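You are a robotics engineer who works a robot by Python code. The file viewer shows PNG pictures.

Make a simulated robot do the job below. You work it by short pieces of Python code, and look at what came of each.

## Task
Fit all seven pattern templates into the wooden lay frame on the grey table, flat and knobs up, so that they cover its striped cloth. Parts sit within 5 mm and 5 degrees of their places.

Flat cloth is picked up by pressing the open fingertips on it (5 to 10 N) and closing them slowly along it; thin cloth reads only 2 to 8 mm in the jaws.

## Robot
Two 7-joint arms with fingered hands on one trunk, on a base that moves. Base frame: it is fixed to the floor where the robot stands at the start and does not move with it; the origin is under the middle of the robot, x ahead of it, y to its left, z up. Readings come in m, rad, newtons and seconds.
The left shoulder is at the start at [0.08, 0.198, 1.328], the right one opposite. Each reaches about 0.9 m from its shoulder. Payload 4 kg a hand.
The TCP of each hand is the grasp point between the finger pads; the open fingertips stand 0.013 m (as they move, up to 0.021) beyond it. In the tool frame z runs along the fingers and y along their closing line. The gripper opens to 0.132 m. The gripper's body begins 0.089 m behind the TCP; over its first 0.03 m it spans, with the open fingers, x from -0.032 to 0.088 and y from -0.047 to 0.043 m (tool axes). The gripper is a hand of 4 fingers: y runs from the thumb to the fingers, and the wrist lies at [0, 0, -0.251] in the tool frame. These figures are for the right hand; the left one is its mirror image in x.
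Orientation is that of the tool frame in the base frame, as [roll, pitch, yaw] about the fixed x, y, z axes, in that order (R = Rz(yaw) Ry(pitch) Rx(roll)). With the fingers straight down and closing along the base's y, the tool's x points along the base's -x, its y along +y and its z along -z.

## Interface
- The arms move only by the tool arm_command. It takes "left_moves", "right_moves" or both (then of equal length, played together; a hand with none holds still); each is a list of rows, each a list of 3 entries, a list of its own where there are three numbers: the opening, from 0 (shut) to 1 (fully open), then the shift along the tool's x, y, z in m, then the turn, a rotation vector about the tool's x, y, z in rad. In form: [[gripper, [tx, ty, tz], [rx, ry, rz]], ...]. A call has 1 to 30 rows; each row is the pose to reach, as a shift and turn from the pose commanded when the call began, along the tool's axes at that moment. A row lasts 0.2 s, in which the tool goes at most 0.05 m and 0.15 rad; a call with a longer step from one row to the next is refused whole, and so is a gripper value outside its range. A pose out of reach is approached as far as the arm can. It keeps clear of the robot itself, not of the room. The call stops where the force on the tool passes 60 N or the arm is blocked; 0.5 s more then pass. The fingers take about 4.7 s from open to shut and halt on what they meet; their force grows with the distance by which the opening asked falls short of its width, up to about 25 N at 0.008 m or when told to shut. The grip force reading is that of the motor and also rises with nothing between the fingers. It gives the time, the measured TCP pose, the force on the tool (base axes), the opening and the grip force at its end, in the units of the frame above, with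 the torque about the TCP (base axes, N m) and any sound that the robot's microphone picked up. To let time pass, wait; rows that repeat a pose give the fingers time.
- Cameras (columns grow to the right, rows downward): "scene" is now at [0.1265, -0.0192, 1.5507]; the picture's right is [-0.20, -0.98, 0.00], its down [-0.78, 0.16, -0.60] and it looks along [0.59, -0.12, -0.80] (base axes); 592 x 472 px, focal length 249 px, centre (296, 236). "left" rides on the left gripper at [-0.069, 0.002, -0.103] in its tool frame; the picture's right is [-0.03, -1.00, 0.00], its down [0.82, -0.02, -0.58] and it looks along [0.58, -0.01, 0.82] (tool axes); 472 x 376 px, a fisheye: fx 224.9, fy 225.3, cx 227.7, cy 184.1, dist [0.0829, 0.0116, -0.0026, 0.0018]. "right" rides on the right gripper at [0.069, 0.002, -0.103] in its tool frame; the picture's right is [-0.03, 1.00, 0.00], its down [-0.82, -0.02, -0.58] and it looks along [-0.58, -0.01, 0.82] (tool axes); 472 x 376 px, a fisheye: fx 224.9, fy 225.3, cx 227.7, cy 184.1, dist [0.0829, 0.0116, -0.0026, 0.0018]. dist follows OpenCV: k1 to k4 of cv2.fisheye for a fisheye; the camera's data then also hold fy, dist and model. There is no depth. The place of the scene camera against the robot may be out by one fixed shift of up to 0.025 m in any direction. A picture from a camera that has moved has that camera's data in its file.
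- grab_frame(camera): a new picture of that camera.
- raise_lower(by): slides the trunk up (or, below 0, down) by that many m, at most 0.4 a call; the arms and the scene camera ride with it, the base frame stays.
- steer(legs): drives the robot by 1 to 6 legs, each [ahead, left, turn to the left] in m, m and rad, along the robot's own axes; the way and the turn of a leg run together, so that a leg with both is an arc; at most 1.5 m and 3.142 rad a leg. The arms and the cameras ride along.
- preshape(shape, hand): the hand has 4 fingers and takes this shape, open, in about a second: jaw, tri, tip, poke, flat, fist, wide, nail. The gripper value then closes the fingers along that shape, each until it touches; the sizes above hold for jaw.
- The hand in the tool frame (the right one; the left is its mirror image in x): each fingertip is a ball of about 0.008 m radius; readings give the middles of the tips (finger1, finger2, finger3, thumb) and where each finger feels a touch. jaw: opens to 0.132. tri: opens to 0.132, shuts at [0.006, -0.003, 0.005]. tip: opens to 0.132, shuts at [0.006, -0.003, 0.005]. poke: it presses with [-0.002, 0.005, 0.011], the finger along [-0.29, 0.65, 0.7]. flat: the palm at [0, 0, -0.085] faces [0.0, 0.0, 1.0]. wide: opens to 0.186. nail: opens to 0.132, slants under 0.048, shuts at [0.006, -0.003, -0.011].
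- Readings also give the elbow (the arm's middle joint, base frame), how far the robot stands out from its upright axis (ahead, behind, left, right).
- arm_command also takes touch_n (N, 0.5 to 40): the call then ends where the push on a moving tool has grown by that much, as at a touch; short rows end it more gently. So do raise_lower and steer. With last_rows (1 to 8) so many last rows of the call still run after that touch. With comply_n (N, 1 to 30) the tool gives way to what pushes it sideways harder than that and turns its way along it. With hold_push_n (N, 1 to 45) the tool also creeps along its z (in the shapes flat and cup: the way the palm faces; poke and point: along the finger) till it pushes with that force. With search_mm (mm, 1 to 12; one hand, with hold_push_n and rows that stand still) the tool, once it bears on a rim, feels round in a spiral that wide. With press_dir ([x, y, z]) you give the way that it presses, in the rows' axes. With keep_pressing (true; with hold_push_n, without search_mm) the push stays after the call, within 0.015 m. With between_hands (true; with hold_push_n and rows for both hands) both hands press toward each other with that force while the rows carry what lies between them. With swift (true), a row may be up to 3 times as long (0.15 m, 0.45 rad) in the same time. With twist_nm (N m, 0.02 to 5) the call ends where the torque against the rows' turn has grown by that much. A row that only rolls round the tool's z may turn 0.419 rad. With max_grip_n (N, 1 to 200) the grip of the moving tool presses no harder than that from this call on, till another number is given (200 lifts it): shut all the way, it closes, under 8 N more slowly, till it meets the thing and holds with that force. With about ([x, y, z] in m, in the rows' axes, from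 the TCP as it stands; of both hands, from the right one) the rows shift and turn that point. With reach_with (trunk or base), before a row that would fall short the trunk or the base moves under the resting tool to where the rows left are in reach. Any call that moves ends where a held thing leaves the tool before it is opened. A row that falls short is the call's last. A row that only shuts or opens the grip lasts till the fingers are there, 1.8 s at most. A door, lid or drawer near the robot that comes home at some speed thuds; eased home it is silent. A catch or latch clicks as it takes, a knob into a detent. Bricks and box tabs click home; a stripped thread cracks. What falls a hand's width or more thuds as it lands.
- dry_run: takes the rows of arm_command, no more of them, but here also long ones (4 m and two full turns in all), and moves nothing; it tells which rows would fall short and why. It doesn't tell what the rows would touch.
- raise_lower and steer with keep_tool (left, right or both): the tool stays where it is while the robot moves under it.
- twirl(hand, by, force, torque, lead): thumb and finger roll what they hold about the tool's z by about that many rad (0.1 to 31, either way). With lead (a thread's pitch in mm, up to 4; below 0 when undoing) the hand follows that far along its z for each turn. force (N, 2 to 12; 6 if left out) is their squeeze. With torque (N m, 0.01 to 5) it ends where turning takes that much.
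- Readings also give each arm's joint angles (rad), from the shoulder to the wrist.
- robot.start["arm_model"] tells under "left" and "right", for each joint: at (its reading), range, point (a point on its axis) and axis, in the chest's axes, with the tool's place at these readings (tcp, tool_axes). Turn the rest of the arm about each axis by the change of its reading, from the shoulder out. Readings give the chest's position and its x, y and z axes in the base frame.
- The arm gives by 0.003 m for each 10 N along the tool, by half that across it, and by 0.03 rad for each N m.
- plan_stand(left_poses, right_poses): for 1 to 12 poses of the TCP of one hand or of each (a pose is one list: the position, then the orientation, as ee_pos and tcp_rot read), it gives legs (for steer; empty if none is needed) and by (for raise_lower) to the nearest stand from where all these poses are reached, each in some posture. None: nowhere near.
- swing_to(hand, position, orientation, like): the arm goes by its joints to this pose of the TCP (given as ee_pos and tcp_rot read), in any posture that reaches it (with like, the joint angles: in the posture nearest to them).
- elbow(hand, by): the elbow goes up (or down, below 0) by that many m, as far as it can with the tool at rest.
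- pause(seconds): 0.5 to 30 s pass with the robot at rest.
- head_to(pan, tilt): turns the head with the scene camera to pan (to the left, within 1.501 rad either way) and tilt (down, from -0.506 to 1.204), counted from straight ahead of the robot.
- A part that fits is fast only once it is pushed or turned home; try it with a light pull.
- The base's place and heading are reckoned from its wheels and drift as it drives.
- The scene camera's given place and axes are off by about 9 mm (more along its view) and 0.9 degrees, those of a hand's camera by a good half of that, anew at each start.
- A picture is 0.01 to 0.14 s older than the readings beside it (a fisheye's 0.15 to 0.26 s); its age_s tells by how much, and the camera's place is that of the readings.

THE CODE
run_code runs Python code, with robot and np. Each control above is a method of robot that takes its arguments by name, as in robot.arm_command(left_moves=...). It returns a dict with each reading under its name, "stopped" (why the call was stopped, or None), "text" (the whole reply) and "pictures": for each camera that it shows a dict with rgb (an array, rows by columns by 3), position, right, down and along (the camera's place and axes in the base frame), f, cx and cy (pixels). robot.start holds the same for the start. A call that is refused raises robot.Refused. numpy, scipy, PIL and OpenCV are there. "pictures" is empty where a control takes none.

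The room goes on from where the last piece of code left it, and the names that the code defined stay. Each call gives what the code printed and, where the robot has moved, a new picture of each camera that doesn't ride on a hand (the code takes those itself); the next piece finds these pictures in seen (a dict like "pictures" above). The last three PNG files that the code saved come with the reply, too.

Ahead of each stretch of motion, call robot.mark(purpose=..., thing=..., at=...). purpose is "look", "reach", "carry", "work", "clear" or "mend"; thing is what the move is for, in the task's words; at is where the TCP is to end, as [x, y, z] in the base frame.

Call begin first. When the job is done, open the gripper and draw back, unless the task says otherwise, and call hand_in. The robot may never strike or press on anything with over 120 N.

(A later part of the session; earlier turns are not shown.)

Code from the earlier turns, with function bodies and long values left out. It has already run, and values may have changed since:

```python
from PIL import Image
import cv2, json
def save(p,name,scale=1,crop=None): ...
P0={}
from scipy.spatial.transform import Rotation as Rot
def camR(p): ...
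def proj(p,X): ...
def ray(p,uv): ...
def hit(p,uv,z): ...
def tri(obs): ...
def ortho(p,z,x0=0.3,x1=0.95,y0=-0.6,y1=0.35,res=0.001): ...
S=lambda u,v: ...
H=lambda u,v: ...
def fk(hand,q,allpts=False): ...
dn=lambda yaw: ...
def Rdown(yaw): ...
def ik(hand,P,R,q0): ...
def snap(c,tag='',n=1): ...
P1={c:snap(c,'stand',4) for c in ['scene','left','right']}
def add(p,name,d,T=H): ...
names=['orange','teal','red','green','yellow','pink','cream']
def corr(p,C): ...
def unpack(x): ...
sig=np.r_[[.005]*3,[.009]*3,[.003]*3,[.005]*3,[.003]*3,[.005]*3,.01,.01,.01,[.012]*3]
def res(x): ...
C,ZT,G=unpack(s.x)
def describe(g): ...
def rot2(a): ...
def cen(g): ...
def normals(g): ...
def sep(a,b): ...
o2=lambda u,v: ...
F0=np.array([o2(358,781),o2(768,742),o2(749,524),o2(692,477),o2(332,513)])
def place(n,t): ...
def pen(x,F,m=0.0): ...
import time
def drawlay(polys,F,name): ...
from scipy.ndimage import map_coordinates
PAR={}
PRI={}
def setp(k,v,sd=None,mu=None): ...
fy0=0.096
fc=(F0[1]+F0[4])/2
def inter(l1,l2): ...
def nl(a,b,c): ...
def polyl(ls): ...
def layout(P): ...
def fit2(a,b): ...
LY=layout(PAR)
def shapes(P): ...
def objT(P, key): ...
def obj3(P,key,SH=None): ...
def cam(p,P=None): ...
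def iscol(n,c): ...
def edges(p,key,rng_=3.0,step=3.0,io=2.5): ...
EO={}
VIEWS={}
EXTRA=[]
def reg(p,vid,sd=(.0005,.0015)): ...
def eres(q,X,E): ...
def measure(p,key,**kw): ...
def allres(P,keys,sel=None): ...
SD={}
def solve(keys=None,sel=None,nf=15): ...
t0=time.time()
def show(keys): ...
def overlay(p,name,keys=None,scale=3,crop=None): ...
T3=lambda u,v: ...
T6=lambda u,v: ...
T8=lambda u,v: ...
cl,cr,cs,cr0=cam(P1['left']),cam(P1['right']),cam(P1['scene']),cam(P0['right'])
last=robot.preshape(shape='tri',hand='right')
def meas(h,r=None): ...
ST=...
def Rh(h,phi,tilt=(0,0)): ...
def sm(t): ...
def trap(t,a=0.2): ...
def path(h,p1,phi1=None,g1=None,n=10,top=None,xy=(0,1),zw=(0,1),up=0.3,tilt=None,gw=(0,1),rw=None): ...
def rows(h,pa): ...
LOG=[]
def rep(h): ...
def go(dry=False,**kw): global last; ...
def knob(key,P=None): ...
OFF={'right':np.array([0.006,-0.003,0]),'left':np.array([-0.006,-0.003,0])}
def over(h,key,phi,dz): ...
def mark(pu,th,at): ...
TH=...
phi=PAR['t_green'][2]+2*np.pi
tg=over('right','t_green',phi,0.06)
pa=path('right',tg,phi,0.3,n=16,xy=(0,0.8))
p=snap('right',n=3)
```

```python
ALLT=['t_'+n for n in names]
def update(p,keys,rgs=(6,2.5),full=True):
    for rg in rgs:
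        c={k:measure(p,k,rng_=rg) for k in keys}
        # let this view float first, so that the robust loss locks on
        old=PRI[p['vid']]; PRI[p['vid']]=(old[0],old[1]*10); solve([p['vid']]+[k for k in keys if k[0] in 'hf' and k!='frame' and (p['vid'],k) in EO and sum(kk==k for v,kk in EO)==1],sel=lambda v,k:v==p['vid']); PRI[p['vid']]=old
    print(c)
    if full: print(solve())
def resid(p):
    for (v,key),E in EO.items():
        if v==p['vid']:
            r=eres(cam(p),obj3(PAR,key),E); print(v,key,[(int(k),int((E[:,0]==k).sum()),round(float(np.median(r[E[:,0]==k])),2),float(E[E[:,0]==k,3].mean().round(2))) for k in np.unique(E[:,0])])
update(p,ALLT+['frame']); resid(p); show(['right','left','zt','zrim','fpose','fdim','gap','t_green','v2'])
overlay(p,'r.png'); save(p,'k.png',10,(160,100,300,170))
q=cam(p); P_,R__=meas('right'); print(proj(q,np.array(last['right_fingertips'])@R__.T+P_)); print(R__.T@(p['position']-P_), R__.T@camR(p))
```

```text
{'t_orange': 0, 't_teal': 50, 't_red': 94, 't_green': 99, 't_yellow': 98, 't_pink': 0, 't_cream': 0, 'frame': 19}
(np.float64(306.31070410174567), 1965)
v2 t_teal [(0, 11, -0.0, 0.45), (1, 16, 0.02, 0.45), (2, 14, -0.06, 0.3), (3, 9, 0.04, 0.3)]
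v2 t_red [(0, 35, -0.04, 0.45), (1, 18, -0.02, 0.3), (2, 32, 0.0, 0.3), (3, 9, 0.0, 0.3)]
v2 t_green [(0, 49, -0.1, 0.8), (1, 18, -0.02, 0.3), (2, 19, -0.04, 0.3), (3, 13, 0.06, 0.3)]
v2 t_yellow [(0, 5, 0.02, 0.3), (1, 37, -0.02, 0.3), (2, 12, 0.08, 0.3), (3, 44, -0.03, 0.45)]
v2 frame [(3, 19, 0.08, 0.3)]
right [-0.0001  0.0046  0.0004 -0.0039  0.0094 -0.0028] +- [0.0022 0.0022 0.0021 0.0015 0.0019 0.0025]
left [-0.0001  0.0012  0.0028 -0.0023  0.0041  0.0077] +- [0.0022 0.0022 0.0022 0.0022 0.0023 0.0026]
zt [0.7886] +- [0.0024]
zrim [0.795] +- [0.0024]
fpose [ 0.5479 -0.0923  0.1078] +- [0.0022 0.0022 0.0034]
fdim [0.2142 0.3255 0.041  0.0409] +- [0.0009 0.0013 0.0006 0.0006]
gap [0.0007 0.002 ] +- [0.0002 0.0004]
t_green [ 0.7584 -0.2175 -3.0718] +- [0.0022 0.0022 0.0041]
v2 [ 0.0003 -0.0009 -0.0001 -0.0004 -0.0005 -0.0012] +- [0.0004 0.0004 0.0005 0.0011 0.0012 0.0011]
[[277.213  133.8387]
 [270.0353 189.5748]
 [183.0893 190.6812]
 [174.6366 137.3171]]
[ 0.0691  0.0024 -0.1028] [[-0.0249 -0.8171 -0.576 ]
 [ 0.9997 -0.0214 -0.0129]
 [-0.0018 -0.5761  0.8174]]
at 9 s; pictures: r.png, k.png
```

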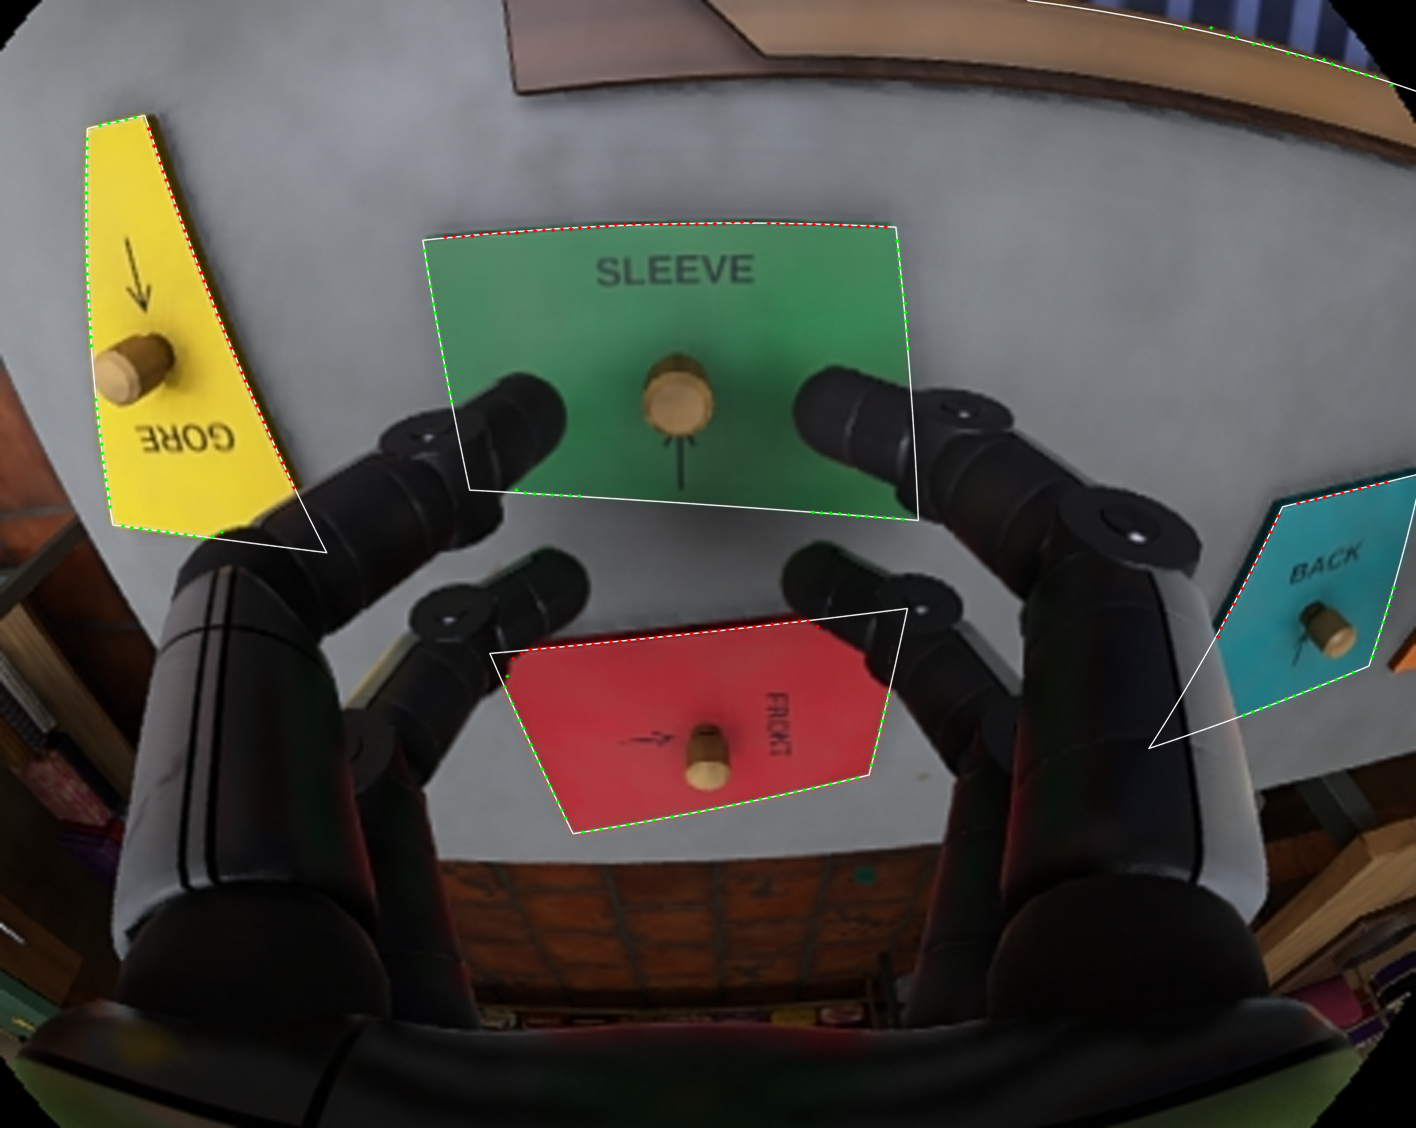

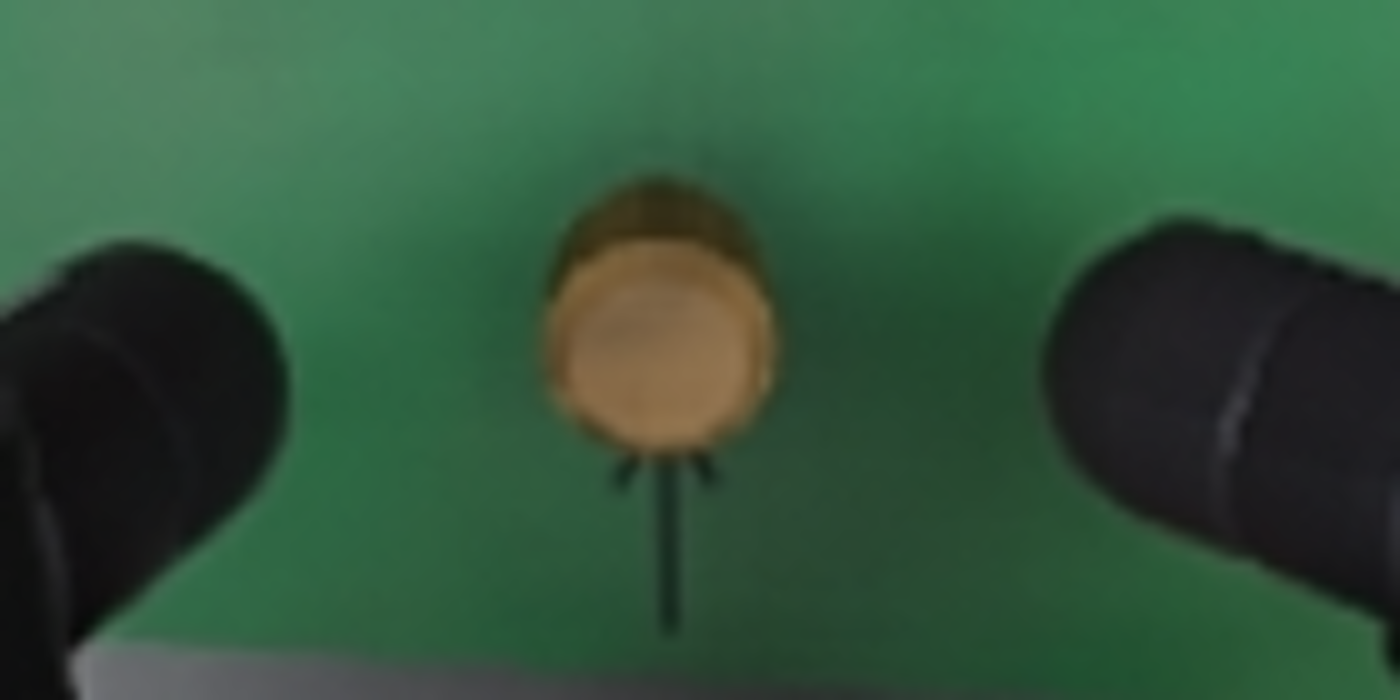

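```python
def samp(im,pts): return np.stack([map_coordinates(im[...,c].astype(float),[pts[...,1],pts[...,0]],order=1,mode='nearest') for c in range(3)],-1)
# radial profile of knobs
def knobprof(p,key):
    q=cam(p); K=knob(key)+[0,0,0.018]; yaw=PAR[key][2]; an=np.radians(np.arange(0,360,7.5)); rs=np.arange(0.0062,0.011,0.0001); o=[]
    for a in an:
        pr=samp(p['rgb'],proj(q,K+rs[:,None]*[np.cos(a+yaw),np.sin(a+yaw),0]))[:,0]; g=np.abs(np.gradient(pr))**2; o.append((g*rs).sum()/g.sum())
    o=np.array(o)*1000; f=np.fft.rfft(o)/len(o)*2; print(key,np.round(o,1)); print([(k,round(abs(f[k]),2),round(np.degrees(np.angle(f[k])))) for k in range(1,14)])
knobprof(p,'t_green'); knobprof(P1['right'],'t_pink'); knobprof(P1['left'],'t_orange')
NOM={'right':(R__.T@(p['position']-P_),R__.T@camR(p))}
Pl,Rl=meas('left',robot.start); NOM['left']=(Rl.T@(P0['left']['position']-Pl),Rl.T@camR(P0['left'])); print(NOM['left'])
Pr,Rr=meas('right',robot.start); print(Rr.T@(P0['right']['position']-Pr),Rr.T@camR(P0['right']))
def camtool(h,P=None):
    P=P or PAR; t,R=NOM[h]; e=P[h]; q=dict(P0[h]); q['position']=t+R@e[:3]; q['right'],q['down'],q['along']=(R@Rot.from_rotvec(e[3:]).as_matrix()).T; return q
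TIPS=[]; setp('rtip',0.008,0.0005)
def tipobs(p,h,tips,tag,draw=None):
    q=camtool(h)
    for i,c in enumerate(np.array(tips)):
        d=c-q['position']; D=np.linalg.norm(d); d/=D; ax=np.array([0,-np.sign(c[1])*0.6,0.8]); e1=ax-d*(ax@d); e1/=np.linalg.norm(e1); e2=np.cross(d,e1); o=[]
        for a in np.radians(np.arange(-70,71,10)):
            rs=np.arange(0.0055,0.0111,0.0001); uv=proj(q,c+rs[:,None]*(np.cos(a)*e1+np.sin(a)*e2)); pr=samp(p['rgb'],uv).sum(1); g=np.gradient(pr); g=np.convolve(g,np.ones(5),'same'); j=np.argmax(g)
            if g[j]<15 or j<6 or j>len(rs)-7: continue
            w=np.maximum(g[j-6:j+7],0)**2; o.append((uv[j-6:j+7]*w[:,None]).sum(0)/w.sum())
        if len(o)>7:
            k=f'p{tag}{i}'; setp(k,c,0.0003); TIPS.append((h,k,ray(p,np.array(o))@camR(p)))
            if draw is not None:
                for u in o: cv2.circle(draw,tuple(int((a+.5)*3) for a in u),2,(255,255,0),-1)
def tipres(P):
    out=[]; qs={}
    for h,k,d in TIPS:
        if h not in qs: q=camtool(h,P); qs[h]=(q['position'],camR(q))
        r=(np.linalg.norm(np.cross(d@qs[h][1].T,P[k]-qs[h][0]),axis=1)-P['rtip'][0])/0.0002; out.append(np.sign(r)*np.sqrt(4*np.log1p(r*r/4))/1.5)
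    return np.concatenate(out)
im1=cv2.resize(p['rgb'],None,fx=3,fy=3); tipobs(p,'right',last['right_fingertips'],'a',im1)
tipobs(P1['right'],'right',robot.start['right_fingertips'],'b')
im2=cv2.resize(P0['left']['rgb'],None,fx=3,fy=3); tipobs(P0['left'],'left',robot.start['left_fingertips'],'c',im2)
Image.fromarray(np.vstack([im1[300:700],im2[300:700]])).save('k.png')
EXTRA.append(tipres); t0=time.time(); print(solve(),time.time()-t0); show(['right','left','rtip','zt','zrim','fpose','fdim','gap','t_green','v2']); print(np.std(tipres(PAR)))
for h,k,d in TIPS: print(k,PAR[k]-PRI[k][0])
```

```text
t_green [7.9 8.  8.1 8.2 8.2 8.3 8.5 8.3 8.2 8.4 8.4 8.1 7.9 7.7 7.7 8.2 8.4 8.  7.6 7.5 7.6 7.8 8.  7.7 7.7 7.6 7.9 7.6 7.4 7.5 7.6 7.6 7.5 7.7 7.6 7.6 7.6
 7.5 7.6 7.7 7.6 7.7 7.7 7.6 7.6 7.7 7.9 7.9]
[(1, np.float64(0.33), -60), (2, np.float64(0.12), -93), (3, np.float64(0.07), -140), (4, np.float64(0.02), -174), (5, np.float64(0.05), 137), (6, np.float64(0.09), -1), (7, np.float64(0.07), -123), (8, np.float64(0.1), 125), (9, np.float64(0.09), 20), (10, np.float64(0.07), -130), (11, np.float64(0.03), 116), (12, np.float64(0.04), 159), (13, np.float64(0.01), -90)]
t_pink [7.9 7.8 7.8 7.7 7.7 8.1 8.6 8.2 8.5 8.4 8.4 7.9 7.8 8.2 8.7 8.6 7.6 7.8 8.  7.6 7.8 7.5 7.6 7.9 7.5 7.4 7.7 8.3 8.6 8.8 9.1 9.  9.  8.2 7.8 8.  7.8
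 7.6 7.5 7.9 8.7 9.6 9.8 9.9 9.1 8.7 8.3 8.1]
[(1, np.float64(0.32), 48), (2, np.float64(0.11), 164), (3, np.float64(0.48), 90), (4, np.float64(0.5), 166), (5, np.float64(0.19), -133), (6, np.float64(0.04), 22), (7, np.float64(0.2), -52), (8, np.float64(0.08), -27), (9, np.float64(0.09), 92), (10, np.float64(0.07), 56), (11, np.float64(0.15), -91), (12, np.float64(0.07), 137), (13, np.float64(0.06), 126)]
t_orange [9.2 9.1 8.7 8.8 8.6 8.4 8.2 8.7 8.2 7.9 7.8 7.5 7.6 7.6 7.7 7.3 7.3 7.7 7.6 7.6 7.5 8.  7.7 8.6 9.1 7.7 8.3 8.3 8.2 8.4 8.  8.5 8.3 8.2 8.3 8.3 8.6
 9.  8.9 9.2 9.7 9.3 9.5 9.2 8.8 8.7 9.1 9. ]
[(1, np.float64(0.73), 47), (2, np.float64(0.23), 12), (3, np.float64(0.19), -175), (4, np.float64(0.11), -77), (5, np.float64(0.07), -74), (6, np.float64(0.14), 11), (7, np.float64(0.03), -41), (8, np.float64(0.08), -5), (9, np.float64(0.05), -149), (10, np.float64(0.1), 89), (11, np.float64(0.03), -147), (12, np.float64(0.06), 36), (13, np.float64(0.04), 164)]
(array([-0.0693,  0.002 , -0.1036]), array([[-0.0238,  0.8146,  0.5795],
       [-0.9997, -0.02  , -0.013 ],
       [ 0.001 , -0.5797,  0.8149]]))
[ 0.0693  0.0019 -0.1041] [[-0.0261 -0.8157 -0.5779]
 [ 0.9997 -0.0225 -0.0134]
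 [-0.0021 -0.5781  0.816 ]]
(np.float64(343.2547580452743), 2055) 3.2043981552124023
right [-0.0015  0.0026  0.0034 -0.0036  0.0081 -0.0011] +- [0.0004 0.0003 0.0006 0.0015 0.0015 0.0019]
left [ 0.0024 -0.001   0.0059 -0.002   0.0034  0.0088] +- [0.0006 0.0004 0.0009 0.0021 0.002  0.0022]
rtip [0.0079] +- [0.0002]
zt [0.7854] +- [0.0008]
zrim [0.7918] +- [0.0008]
fpose [ 0.5485 -0.0939  0.106 ] +- [0.0006 0.0007 0.0028]
fdim [0.2137 0.3248 0.0409 0.0408] +- [0.0007 0.0008 0.0006 0.0006]
gap [0.0007 0.002 ] +- [0.0002 0.0004]
t_green [ 0.7583 -0.2192 -3.0736] +- [0.0005 0.0005 0.0036]
v2 [ 0.0002 -0.0011  0.     -0.0004 -0.0006 -0.0009] +- [0.0004 0.0004 0.0004 0.001  0.0012 0.0011]
0.43626129957951193
pa2 [-0.0004 -0.     -0.0003]
pa3 [ 0.0006 -0.0005  0.0001]
pb2 [-0.0003  0.0007  0.0002]
pb3 [ 0.0001 -0.0002 -0.0001]
pc2 [ 0.0003  0.0002 -0.0001]
pc3 [-0.0003 -0.0002  0.    ]
at 9 s; pictures: k.png
```

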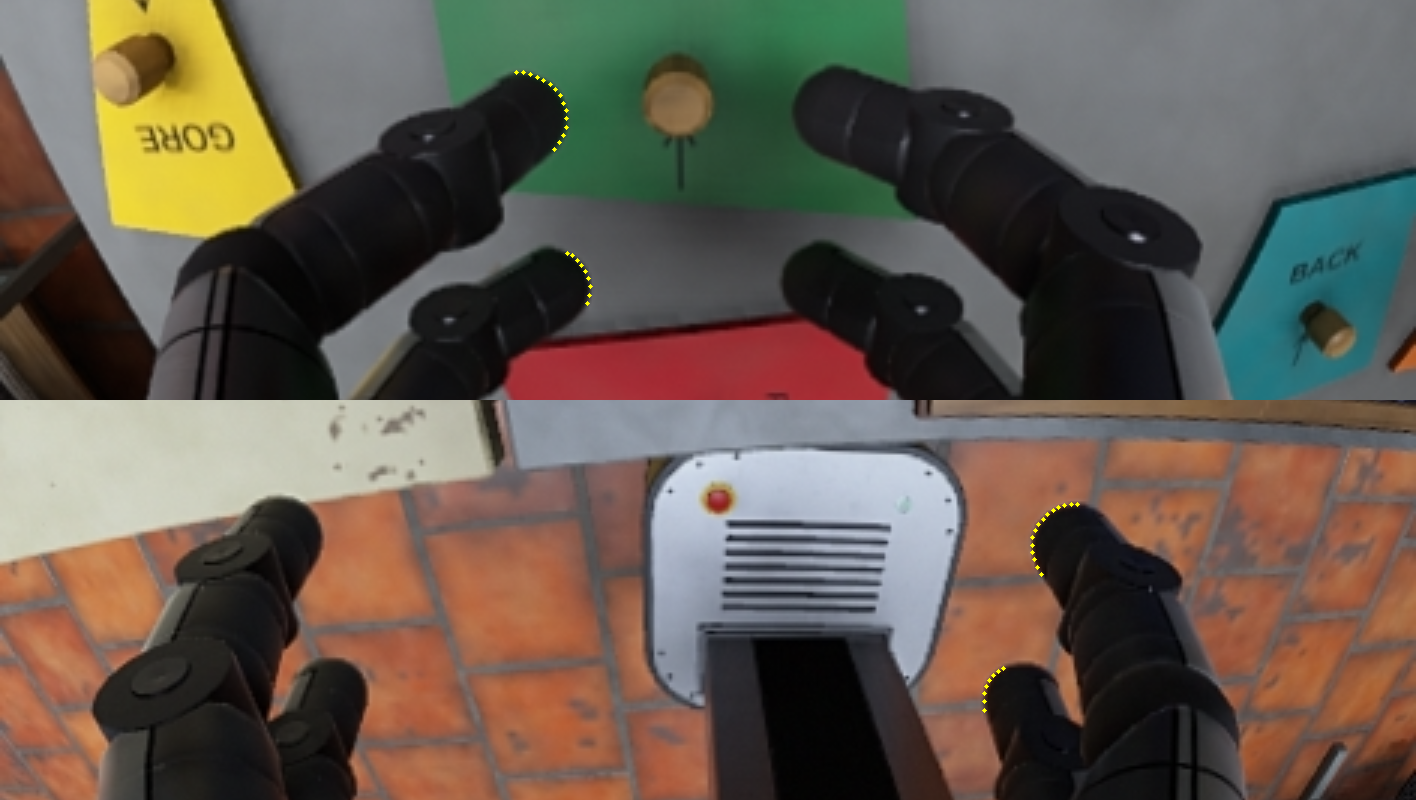

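```python
def orth(M): u,s_,v=np.linalg.svd(M); return u@v
Rn=orth(np.array([[-0.0255,-0.8160,-0.5775],[0.9997,-0.0215,-0.0131],[-0.0018,-0.5777,0.8163]]))
NOM['right']=(np.array([0.0692,0.0021,-0.1034]),Rn)
NOM['left']=(np.array([-0.0692,0.0021,-0.1034]),orth(np.array([[-0.0255,0.8160,0.5775],[-0.9997,-0.0215,-0.0131],[0.0018,-0.5777,0.8163]])))
for it in range(2):
    TIPS.clear()
    im1=cv2.resize(p['rgb'],None,fx=3,fy=3); tipobs(p,'right',last['right_fingertips'],'a',im1)
    tipobs(P1['right'],'right',robot.start['right_fingertips'],'b')
    im2=cv2.resize(P0['left']['rgb'],None,fx=3,fy=3); tipobs(P0['left'],'left',robot.start['left_fingertips'],'c',im2)
    print(solve())
Image.fromarray(np.vstack([im1[300:700],im2[300:700]])).save('k.png')
show(['right','left','rtip','zt','zrim','fpose','fdim','gap','t_green','v2','v1right','v1left','v0right']); print(np.std(tipres(PAR)))
for h,k,d in TIPS: print(k,PAR[k]-PRI[k][0])
def toolpose(p,P=None):
    q=cam(p,P); c=camtool(p['cam'],P); R=camR(q)@camR(c).T; return q['position']-R@c['position'],R
tp,tR=toolpose(p); print(tp,ST['right']['p'],meas('right')[0], tR.T@(knob('t_green')-tp))
```

```text
(np.float64(398.73847752326526), 2181)
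(np.float64(399.18352382764186), 2182)
right [-0.0012  0.002   0.004  -0.004   0.0069  0.0011] +- [0.0002 0.0002 0.0003 0.0015 0.0013 0.0013]
left [ 0.0019 -0.0009  0.0043 -0.0014  0.0006  0.0112] +- [0.0003 0.0003 0.0003 0.0021 0.0018 0.0014]
rtip [0.008] +- [0.0001]
zt [0.7847] +- [0.0006]
zrim [0.7911] +- [0.0006]
fpose [ 0.5485 -0.0928  0.104 ] +- [0.0005 0.0004 0.0023]
fdim [0.2142 0.3255 0.041  0.0409] +- [0.0006 0.0006 0.0006 0.0006]
gap [0.0007 0.002 ] +- [0.0002 0.0004]
t_green [ 0.7584 -0.219  -3.076 ] +- [0.0005 0.0004 0.0031]
v2 [ 0.0003 -0.001   0.0003 -0.0005 -0.0008 -0.001 ] +- [0.0004 0.0004 0.0004 0.001  0.0012 0.0011]
v1right [-0.0001  0.001   0.0006  0.0017 -0.0006  0.0016] +- [0.0004 0.0004 0.0004 0.0011 0.0011 0.0011]
v1left [-0.0002 -0.0001 -0.0007 -0.0006  0.0004 -0.0005] +- [0.0004 0.0005 0.0004 0.0013 0.0014 0.0013]
v0right [-0.0003 -0.0001 -0.     -0.0003  0.0003  0.0004] +- [0.0005 0.0005 0.0004 0.0012 0.0011 0.0013]
0.46986100090807403
pa0 [-0.     -0.0001  0.    ]
pa1 [-0.      0.0006 -0.0001]
pa2 [-0.0003 -0.0002 -0.0003]
pa3 [ 0.0006 -0.0006  0.0002]
pb0 [ 0.0002 -0.0002  0.0002]
pb1 [-0.0004  0.0002 -0.0004]
pb2 [-0.0004  0.0007  0.0001]
pb3 [ 0.0003 -0.0003 -0.0001]
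pc0 [ 0.     -0.0002  0.0001]
pc1 [ 0.0003 -0.0001 -0.0002]
pc2 [0.0003 0.0005 0.0001]
pc3 [-0.0006 -0.0001  0.0002]
[ 0.762  -0.2198  0.8453] [ 0.7632 -0.2184  0.8456] [ 0.7617 -0.2189  0.8456] [ 0.0045 -0.0005  0.0606]
at 9 s; pictures: k.png
```

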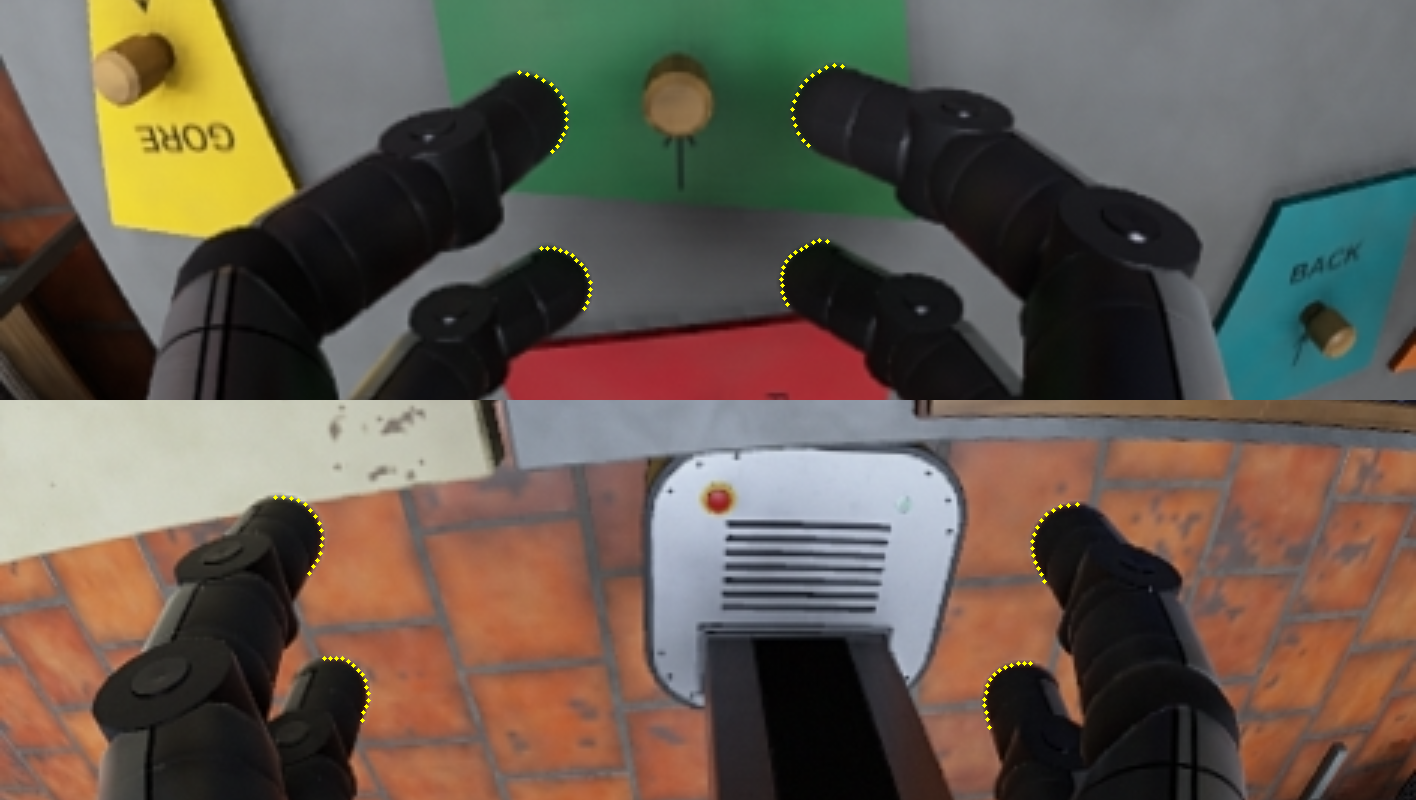

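```python
OFF={'right':np.array([0.018,0,0]),'left':np.array([-0.018,0,0])}
def sync(p,tilt=False):
    h=p['cam']; tp,tR=toolpose(p); s=ST[h]; e=Rot.from_matrix(tR@Rh(h,s['phi'],s['tilt']).T).as_rotvec()
    print('sync',h,np.round((tp-s['p'])*1000,1),e); s['p']=tp; s['phi']+=e[2]
    if tilt: s['tilt']=s['tilt']+e[:2]
sync(p,True)
phi=ST['right']['phi']; tg=over('right','t_green',phi,0.0175)
mark('reach',TH['green'],tg); go(right=path('right',tg,phi,0.2,n=6,xy=(0,0.65),tilt=(0,0))); print(last['right_fingertips'])
p=snap('right',n=3); reg(p,'v3',(.0007,.002)); update(p,ALLT); overlay(p,'r.png')
tp,tR=toolpose(p); print(tp,tR.T@(knob('t_green')+[0,0,0.0125]-tp))
```

```text
sync right [-1.3 -1.4 -0.3] [-0.003  -0.0011  0.0016]
t 10.8 stopped: None chest [0.3143, -0.1274, 1.3257] ["right joints allow a turn about the tool's z of: [2.094, -4.189]"]
right pos [ 0.7752 -0.2189  0.8035] err mm [-0.3  0.6  1.3] rot [0.0074 0.0035 0.0006] F [-0.1, 0.5, -0.4] T [0.01, 0.0, 0.02] w 0.0259 gf 0.0 q [-0.159, -0.312, 0.878, 1.159, 2.409, 2.138, 1.019]
[[0.0182, 0.021, 0.0044], [-0.0185, 0.0213, 0.0049], [-0.0181, -0.0212, 0.0052], [0.0183, -0.0221, 0.0048]]
{'t_orange': 0, 't_teal': 48, 't_red': 103, 't_green': 100, 't_yellow': 70, 't_pink': 0, 't_cream': 0}
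(np.float64(413.17992113509996), 2509)
[ 0.7748 -0.2197  0.8031] [0.0172 0.     0.0063]
at 11 s; pictures: scene, r.png
```

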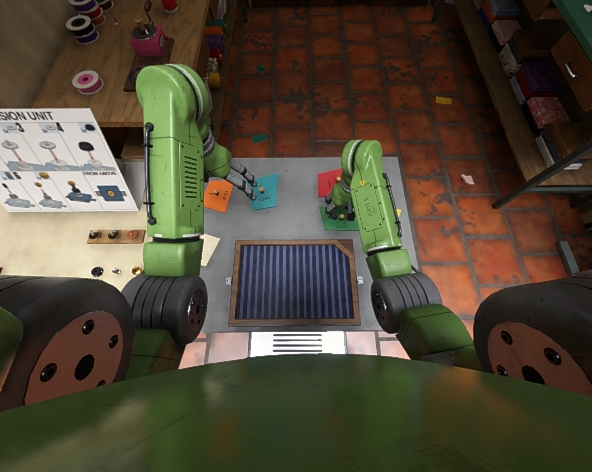

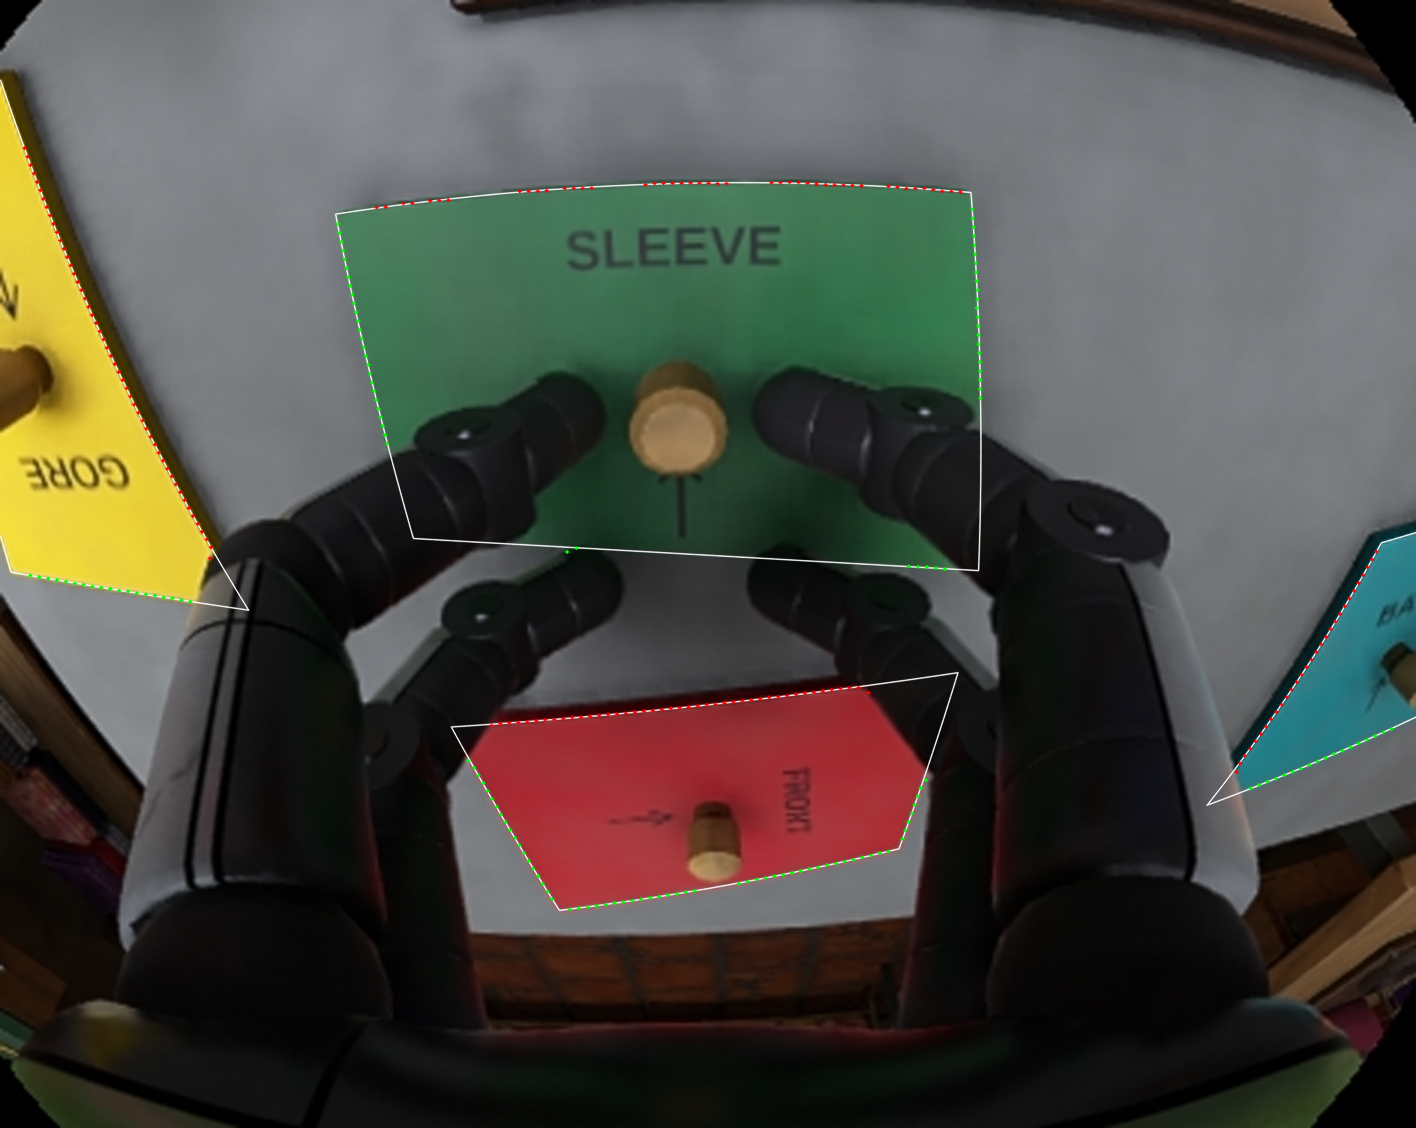

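```python
def hold(h,g,n=1): return [dict(ST[h],g=g) for i in range(n)]
go(right=hold('right',0.0,1),max_grip_n=10); print(last['text'])
p=snap('right',n=3); reg(p,'v4',(.0007,.002)); overlay(p,'r.png',['t_green','t_red'])
```

```text
t 12.5 stopped: None chest [0.3143, -0.1274, 1.3257] ['left_mean force: [-0.03, -0.04, -0.08]', 'right_mean force: [0.08, 0.07, 0.11]', 'right_touch: [[0.0169, 0.0068, 0.0055], -, -, [0.0169, -0.0088, 0.0049]]', "right joints allow a turn about the tool's z of: [2.094, -4.189]"]
right pos [ 0.7749 -0.2188  0.8035] err mm [-0.6  0.7  1.3] rot [0.0074 0.0035 0.0006] F [0.2, 0.2, 0.1] T [0.05, 0.04, 0.0] w 0.0072 gf 5.2 q [-0.159, -0.312, 0.878, 1.159, 2.409, 2.138, 1.021]
time_s: 12.5
left_ee_pos: [0.7138, 0.0965, 0.9859]
left_tcp_rot: [3.141, -0.003, -3.044]
left_contact_force: [0.3, 0.4, -0.1]
left_mean force: [-0.03, -0.04, -0.08]
left_wrist_torque: [0.01, 0.04, -0.01]
left_grip_width: 0.1316
left_grip_force: 0.1
left_shape: jaw
left_fingertips: [[-0.0183, 0.0738, 0.0047], [0.0181, 0.0738, 0.0053], [0.0175, -0.0745, 0.0048], [-0.0177, -0.074, 0.005]]
left_joint angles: [-0.038, -0.686, 1.641, 1.093, 1.888, 2.815, -2.784]
left_elbow: [0.4254, 0.0805, 1.1309]
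right_ee_pos: [0.7749, -0.2188, 0.8035]
right_tcp_rot: [3.134, -0.003, -3.072]
right_contact_force: [0.2, 0.2, 0.1]
right_mean force: [0.08, 0.07, 0.11]
right_wrist_torque: [0.05, 0.04, 0.0]
right_grip_width: 0.0072
right_grip_force: 5.2
right_shape: tri
right_fingertips: [[0.0176, 0.0126, 0.006], [-0.0176, 0.0056, 0.0045], [-0.0175, -0.0064, 0.0037], [0.0185, -0.014, 0.0046]]
right_touch: [[0.0169, 0.0068, 0.0055], -, -, [0.0169, -0.0088, 0.0049]]
right_joint angles: [-0.159, -0.312, 0.878, 1.159, 2.409, 2.138, 1.021]
right_elbow: [0.4769, -0.2977, 1.0452]
right joints allow a turn about the tool's z of: [2.094, -4.189]
trunk travel left (down, up): [-0.737, 0.103]
robot x, y, heading: [0.3141, -0.1241, 0.097]
stands out: [0.515, 0.275, 0.275, 0.275]
chest position: [0.3143, -0.1274, 1.3257]
chest axes: [[0.9953, 0.0965, -0.0015], [-0.0965, 0.9953, -0.0001], [0.0015, 0.0002, 1.0]]
head pan, tilt: [0.002, 1.201]
at 12 s; pictures: scene, r.png
```

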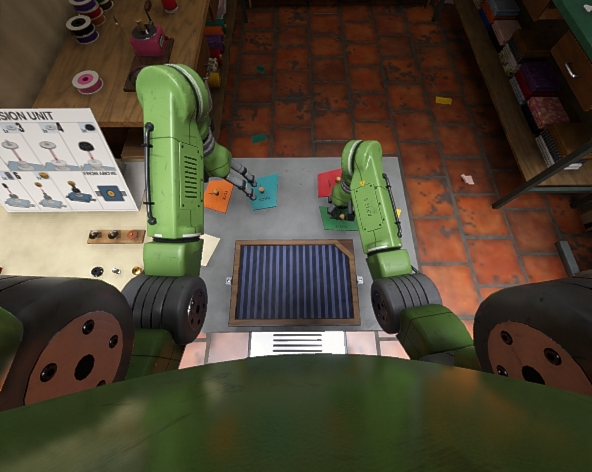

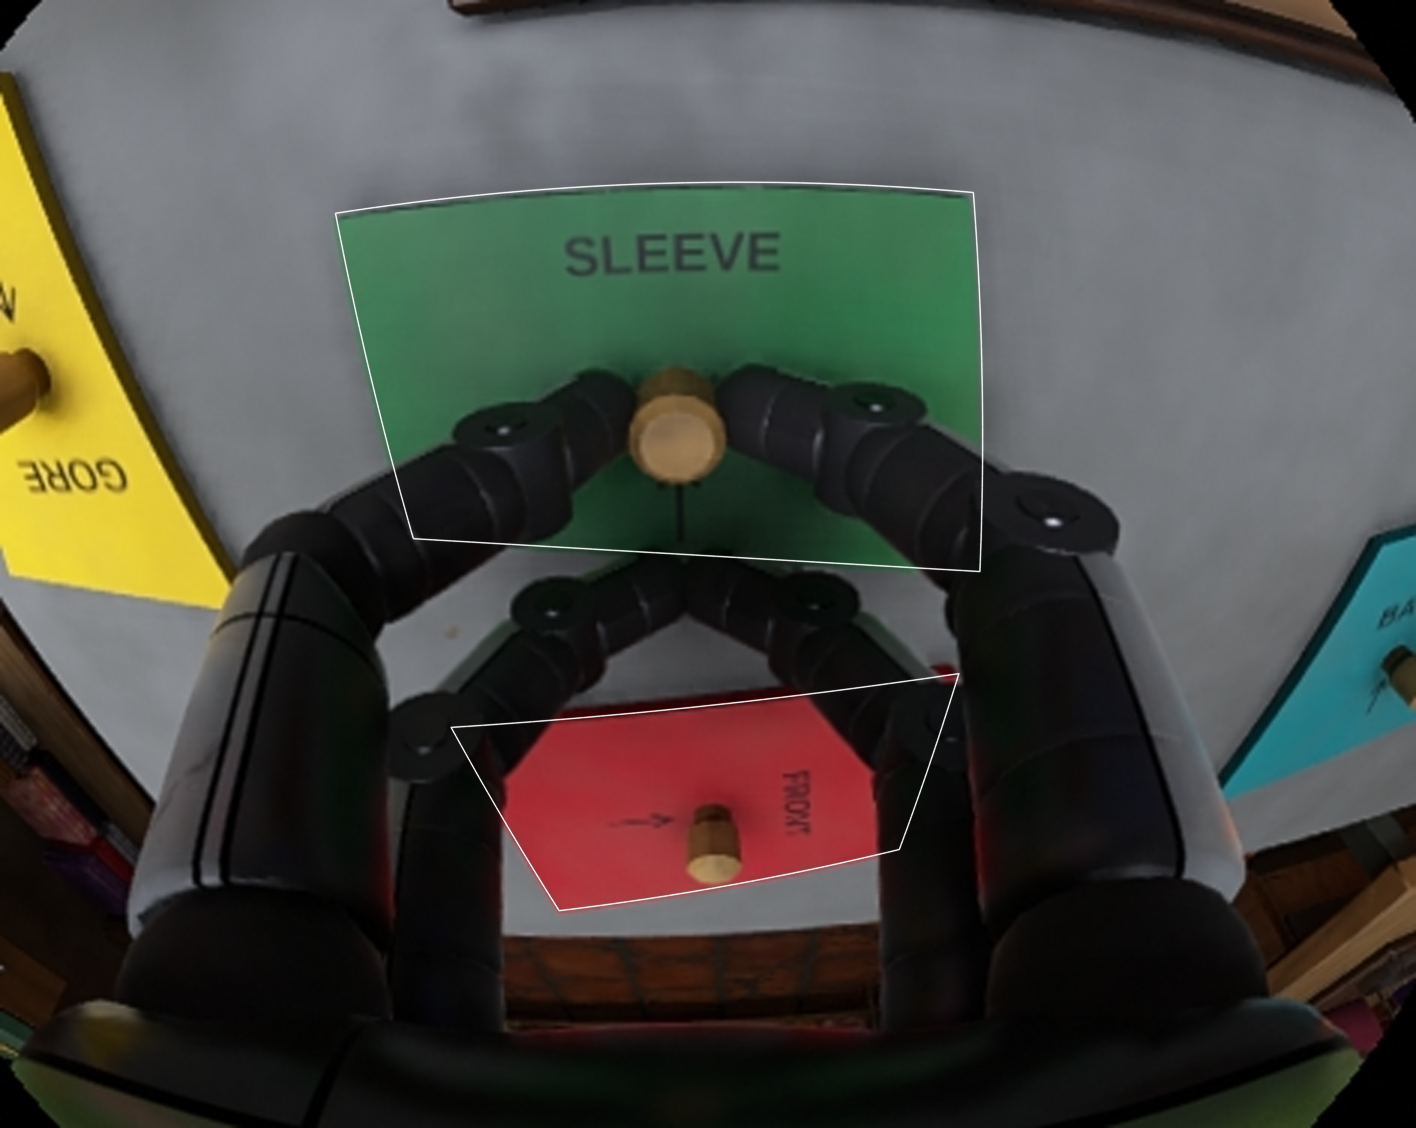

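```python
def target(n,d=(0,0),da=0):
    c=cen(layout(PAR)[n])+np.array(d); f=PAR['fpose']; return np.r_[f[:2]+rot2(f[2])@c,f[2]+da]
def held(p,n,key,guess):
    setp(key,guess,[.01,.01,.01,.2,.1,.1])
HELD={}
def inhand(p,key):
    tp,tR=toolpose(p); R,t=objT(PAR,key); HELD[p['cam']]=(tR.T@R,tR.T@(t-tp))
    print('in hand knob',tR.T@(knob(key)-tp),'pose',PAR[key],'sd',SD.get(key))
def toolfor(h,t,z,level=False):
    # tool state that puts the held plate at t=(x,y,yaw), top face at z
    Rr,tr=HELD[h]; s=ST[h]; phi=s['phi']; tilt=s['tilt'].copy()
    for i in range(4):
        R=Rh(h,phi,tilt)@Rr; dy=t[2]-np.arctan2(R[1,0],R[0,0]); phi+=(dy+np.pi)%(2*np.pi)-np.pi
        if level: R=Rh(h,phi,tilt)@Rr; tilt=tilt+np.cross(R[:,2],[0,0,1])[:2]
    return np.r_[t[:2],z]-Rh(h,phi,tilt)@tr,phi,tilt
t=PAR['t_green']; held(p,'green','h4_green',[t[0],t[1],PAR['zt'][0],t[2],0,0])
update(p,['h4_green','t_red','t_yellow','t_teal']); inhand(p,'h4_green'); sync(p,True)
ST['right']['tilt']*=0.6
tl=ST['right']['tilt']; ST['right']['tilt']=np.zeros(2)
tg,phi,_=toolfor('right',target('green',(0.0006,0.0006)),PAR['zrim'][0]+0.015); ST['right']['tilt']=tl
if phi<ST['right']['phi']: phi+=2*np.pi
print(tg,phi)
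pr=path('right',tg,phi,n=30,top=ST['right']['p'][2]+0.055,up=0.22,xy=(0.1,0.95),rw=(0.08,0.97),tilt=(0,0))
tl_=over('left','t_cream',0.85,0.06); pl=path('left',tl_,0.85,0.26,n=30,xy=(0,0.6),zw=(0.05,0.8),gw=(0,0.65))
go(dry=True,right=pr,left=pl)
```

```text
{'h4_green': 117, 't_red': 74, 't_yellow': 77, 't_teal': 54}
(np.float64(425.2606221903567), 2843)
in hand knob [ 0.0163 -0.0003  0.018 ] pose [ 0.7591 -0.2193  0.7844 -3.0771 -0.0024  0.0024] sd [0.0005 0.0005 0.0006 0.0051 0.0088 0.008 ]
sync right [-0.9 -0.2  0.2] [ 0.0051  0.0035 -0.0001]
[0.5894 0.0127 0.8239] 6.391748141192968
left hand would fall short: row 9, 10, 11, 12, 13, 14, 15, 16, 17, 18, 19, 20, 21, 22, 23, 24, 25, 26, 27, 28, 29, 30 (row 9: the arm would meet the robot's body; short by 0.008 m and 0.035 rad; another posture of the arm reaches the last pose; with reach_with the robot looks for a place from which the rows are in reach)
left fingertips at the last pose, as now bent (base frame): [[0.558, 0.253, 0.84], [0.534, 0.226, 0.84], [0.646, 0.128, 0.84], [0.669, 0.155, 0.84]]
right fingertips at the last pose, as now bent (base frame): [[0.61, 0.003, 0.819], [0.573, 0.006, 0.821], [0.572, 0.018, 0.821], [0.607, 0.03, 0.82]]
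at 12 s; pictures: scene
```

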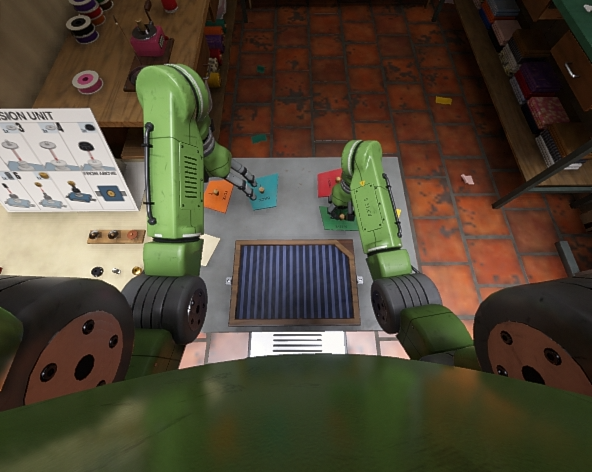

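```python
def dry(**kw):
    t=robot.dry_run(**{h+'_moves':rows(h,v) for h,v in kw.items()})['text']; o=[l for l in t.split('\n') if 'fingertips' not in l]; print(o); return not any('short' in l for l in o)
for xy,zw in [((0,0.7),(0,0.5)),((0.1,0.8),(0,0.4)),((0.3,1),(0,0.4))]:
    pl=path('left',tl_,0.85,0.26,n=30,xy=xy,zw=zw,gw=(0,0.65)); print(xy,zw); dry(left=pl); dry(left=pl,right=pr)
```

```text
(0, 0.7) (0, 0.5)
['every row is in reach']
['every row is in reach']
(0.1, 0.8) (0, 0.4)
['every row is in reach']
['every row is in reach']
(0.3, 1) (0, 0.4)
['every row is in reach']
['every row is in reach']
at 12 s; pictures: scene
```

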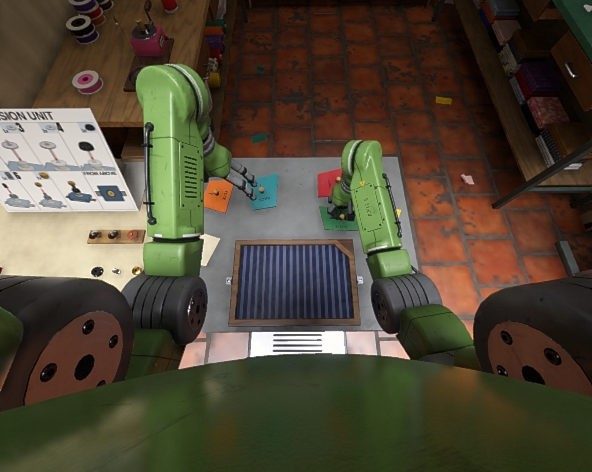

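```python
mark('reach',TH['cream'],tl_); last=robot.preshape(shape='tri',hand='left')
pl=path('left',tl_,0.85,0.26,n=30,xy=(0,0.7),zw=(0,0.5),gw=(0,0.65))
mark('carry',TH['green'],tg); go(right=pr,left=pl,max_grip_n=10); print(last['right_fingertips'])
def guess(h):
    P_,R=meas(h); Rr,tr=HELD[h]; M=R@Rr; yaw=np.arctan2(M[1,0],M[0,0]); tv=np.cross([0,0,1],M[:,2]); return np.r_[P_+R@tr,yaw,tv[:2]]
p=snap('right',n=3); reg(p,'v5',(.0007,.002)); held(p,'green','h5_green',guess('right')); overlay(p,'r.png',['h5_green','frame'])
pL=snap('left',n=3); reg(pL,'v6',(.0007,.002)); overlay(pL,'l.png',['t_cream','frame'])
```

```text
t 16.5 stopped: stopped in row 12 (left hand): the arm was blocked (arm near the robot's body); the commanded pose is now the measured one chest [0.3131, -0.1253, 1.3277] ['right_touch: [[0.0166, 0.0063, 0.0054], -, -, [0.0172, -0.0091, 0.0053]]', "left joints allow a turn about the tool's z of: [0.175, -5.585]", "right joints allow a turn about the tool's z of: [2.967, -3.316]", 'stops so far: 1', "stopped in row 12 (left hand): the arm was blocked (arm near the robot's body); the commanded pose is now the measured one"]
left pos [0.6591 0.1432 0.8768] err mm [ 55.1 -47.5  32.3] rot [-0.0038  0.0059 -0.3854] F [-1.0, 0.1, 0.2] T [-0.02, 0.02, 0.01] w 0.0715 gf 10.1 q [0.127, -0.712, 1.143, 1.471, 2.19, 2.457, -2.283]
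right pos [ 0.739  -0.1722  0.8578] err mm [ 149.6 -184.9   33.9] rot [-0.0059  0.0107 -2.3455] F [-0.6, -0.1, -1.1] T [0.03, -0.01, 0.01] w 0.0069 gf 10.0 q [-0.312, -0.496, 1.171, 1.136, 2.314, 2.288, 0.244]
[[0.0183, 0.0117, 0.005], [-0.0176, 0.0056, 0.0045], [-0.0173, -0.0045, 0.0044], [0.0185, -0.014, 0.0046]]
at 16 s; pictures: scene, r.png, l.png
```

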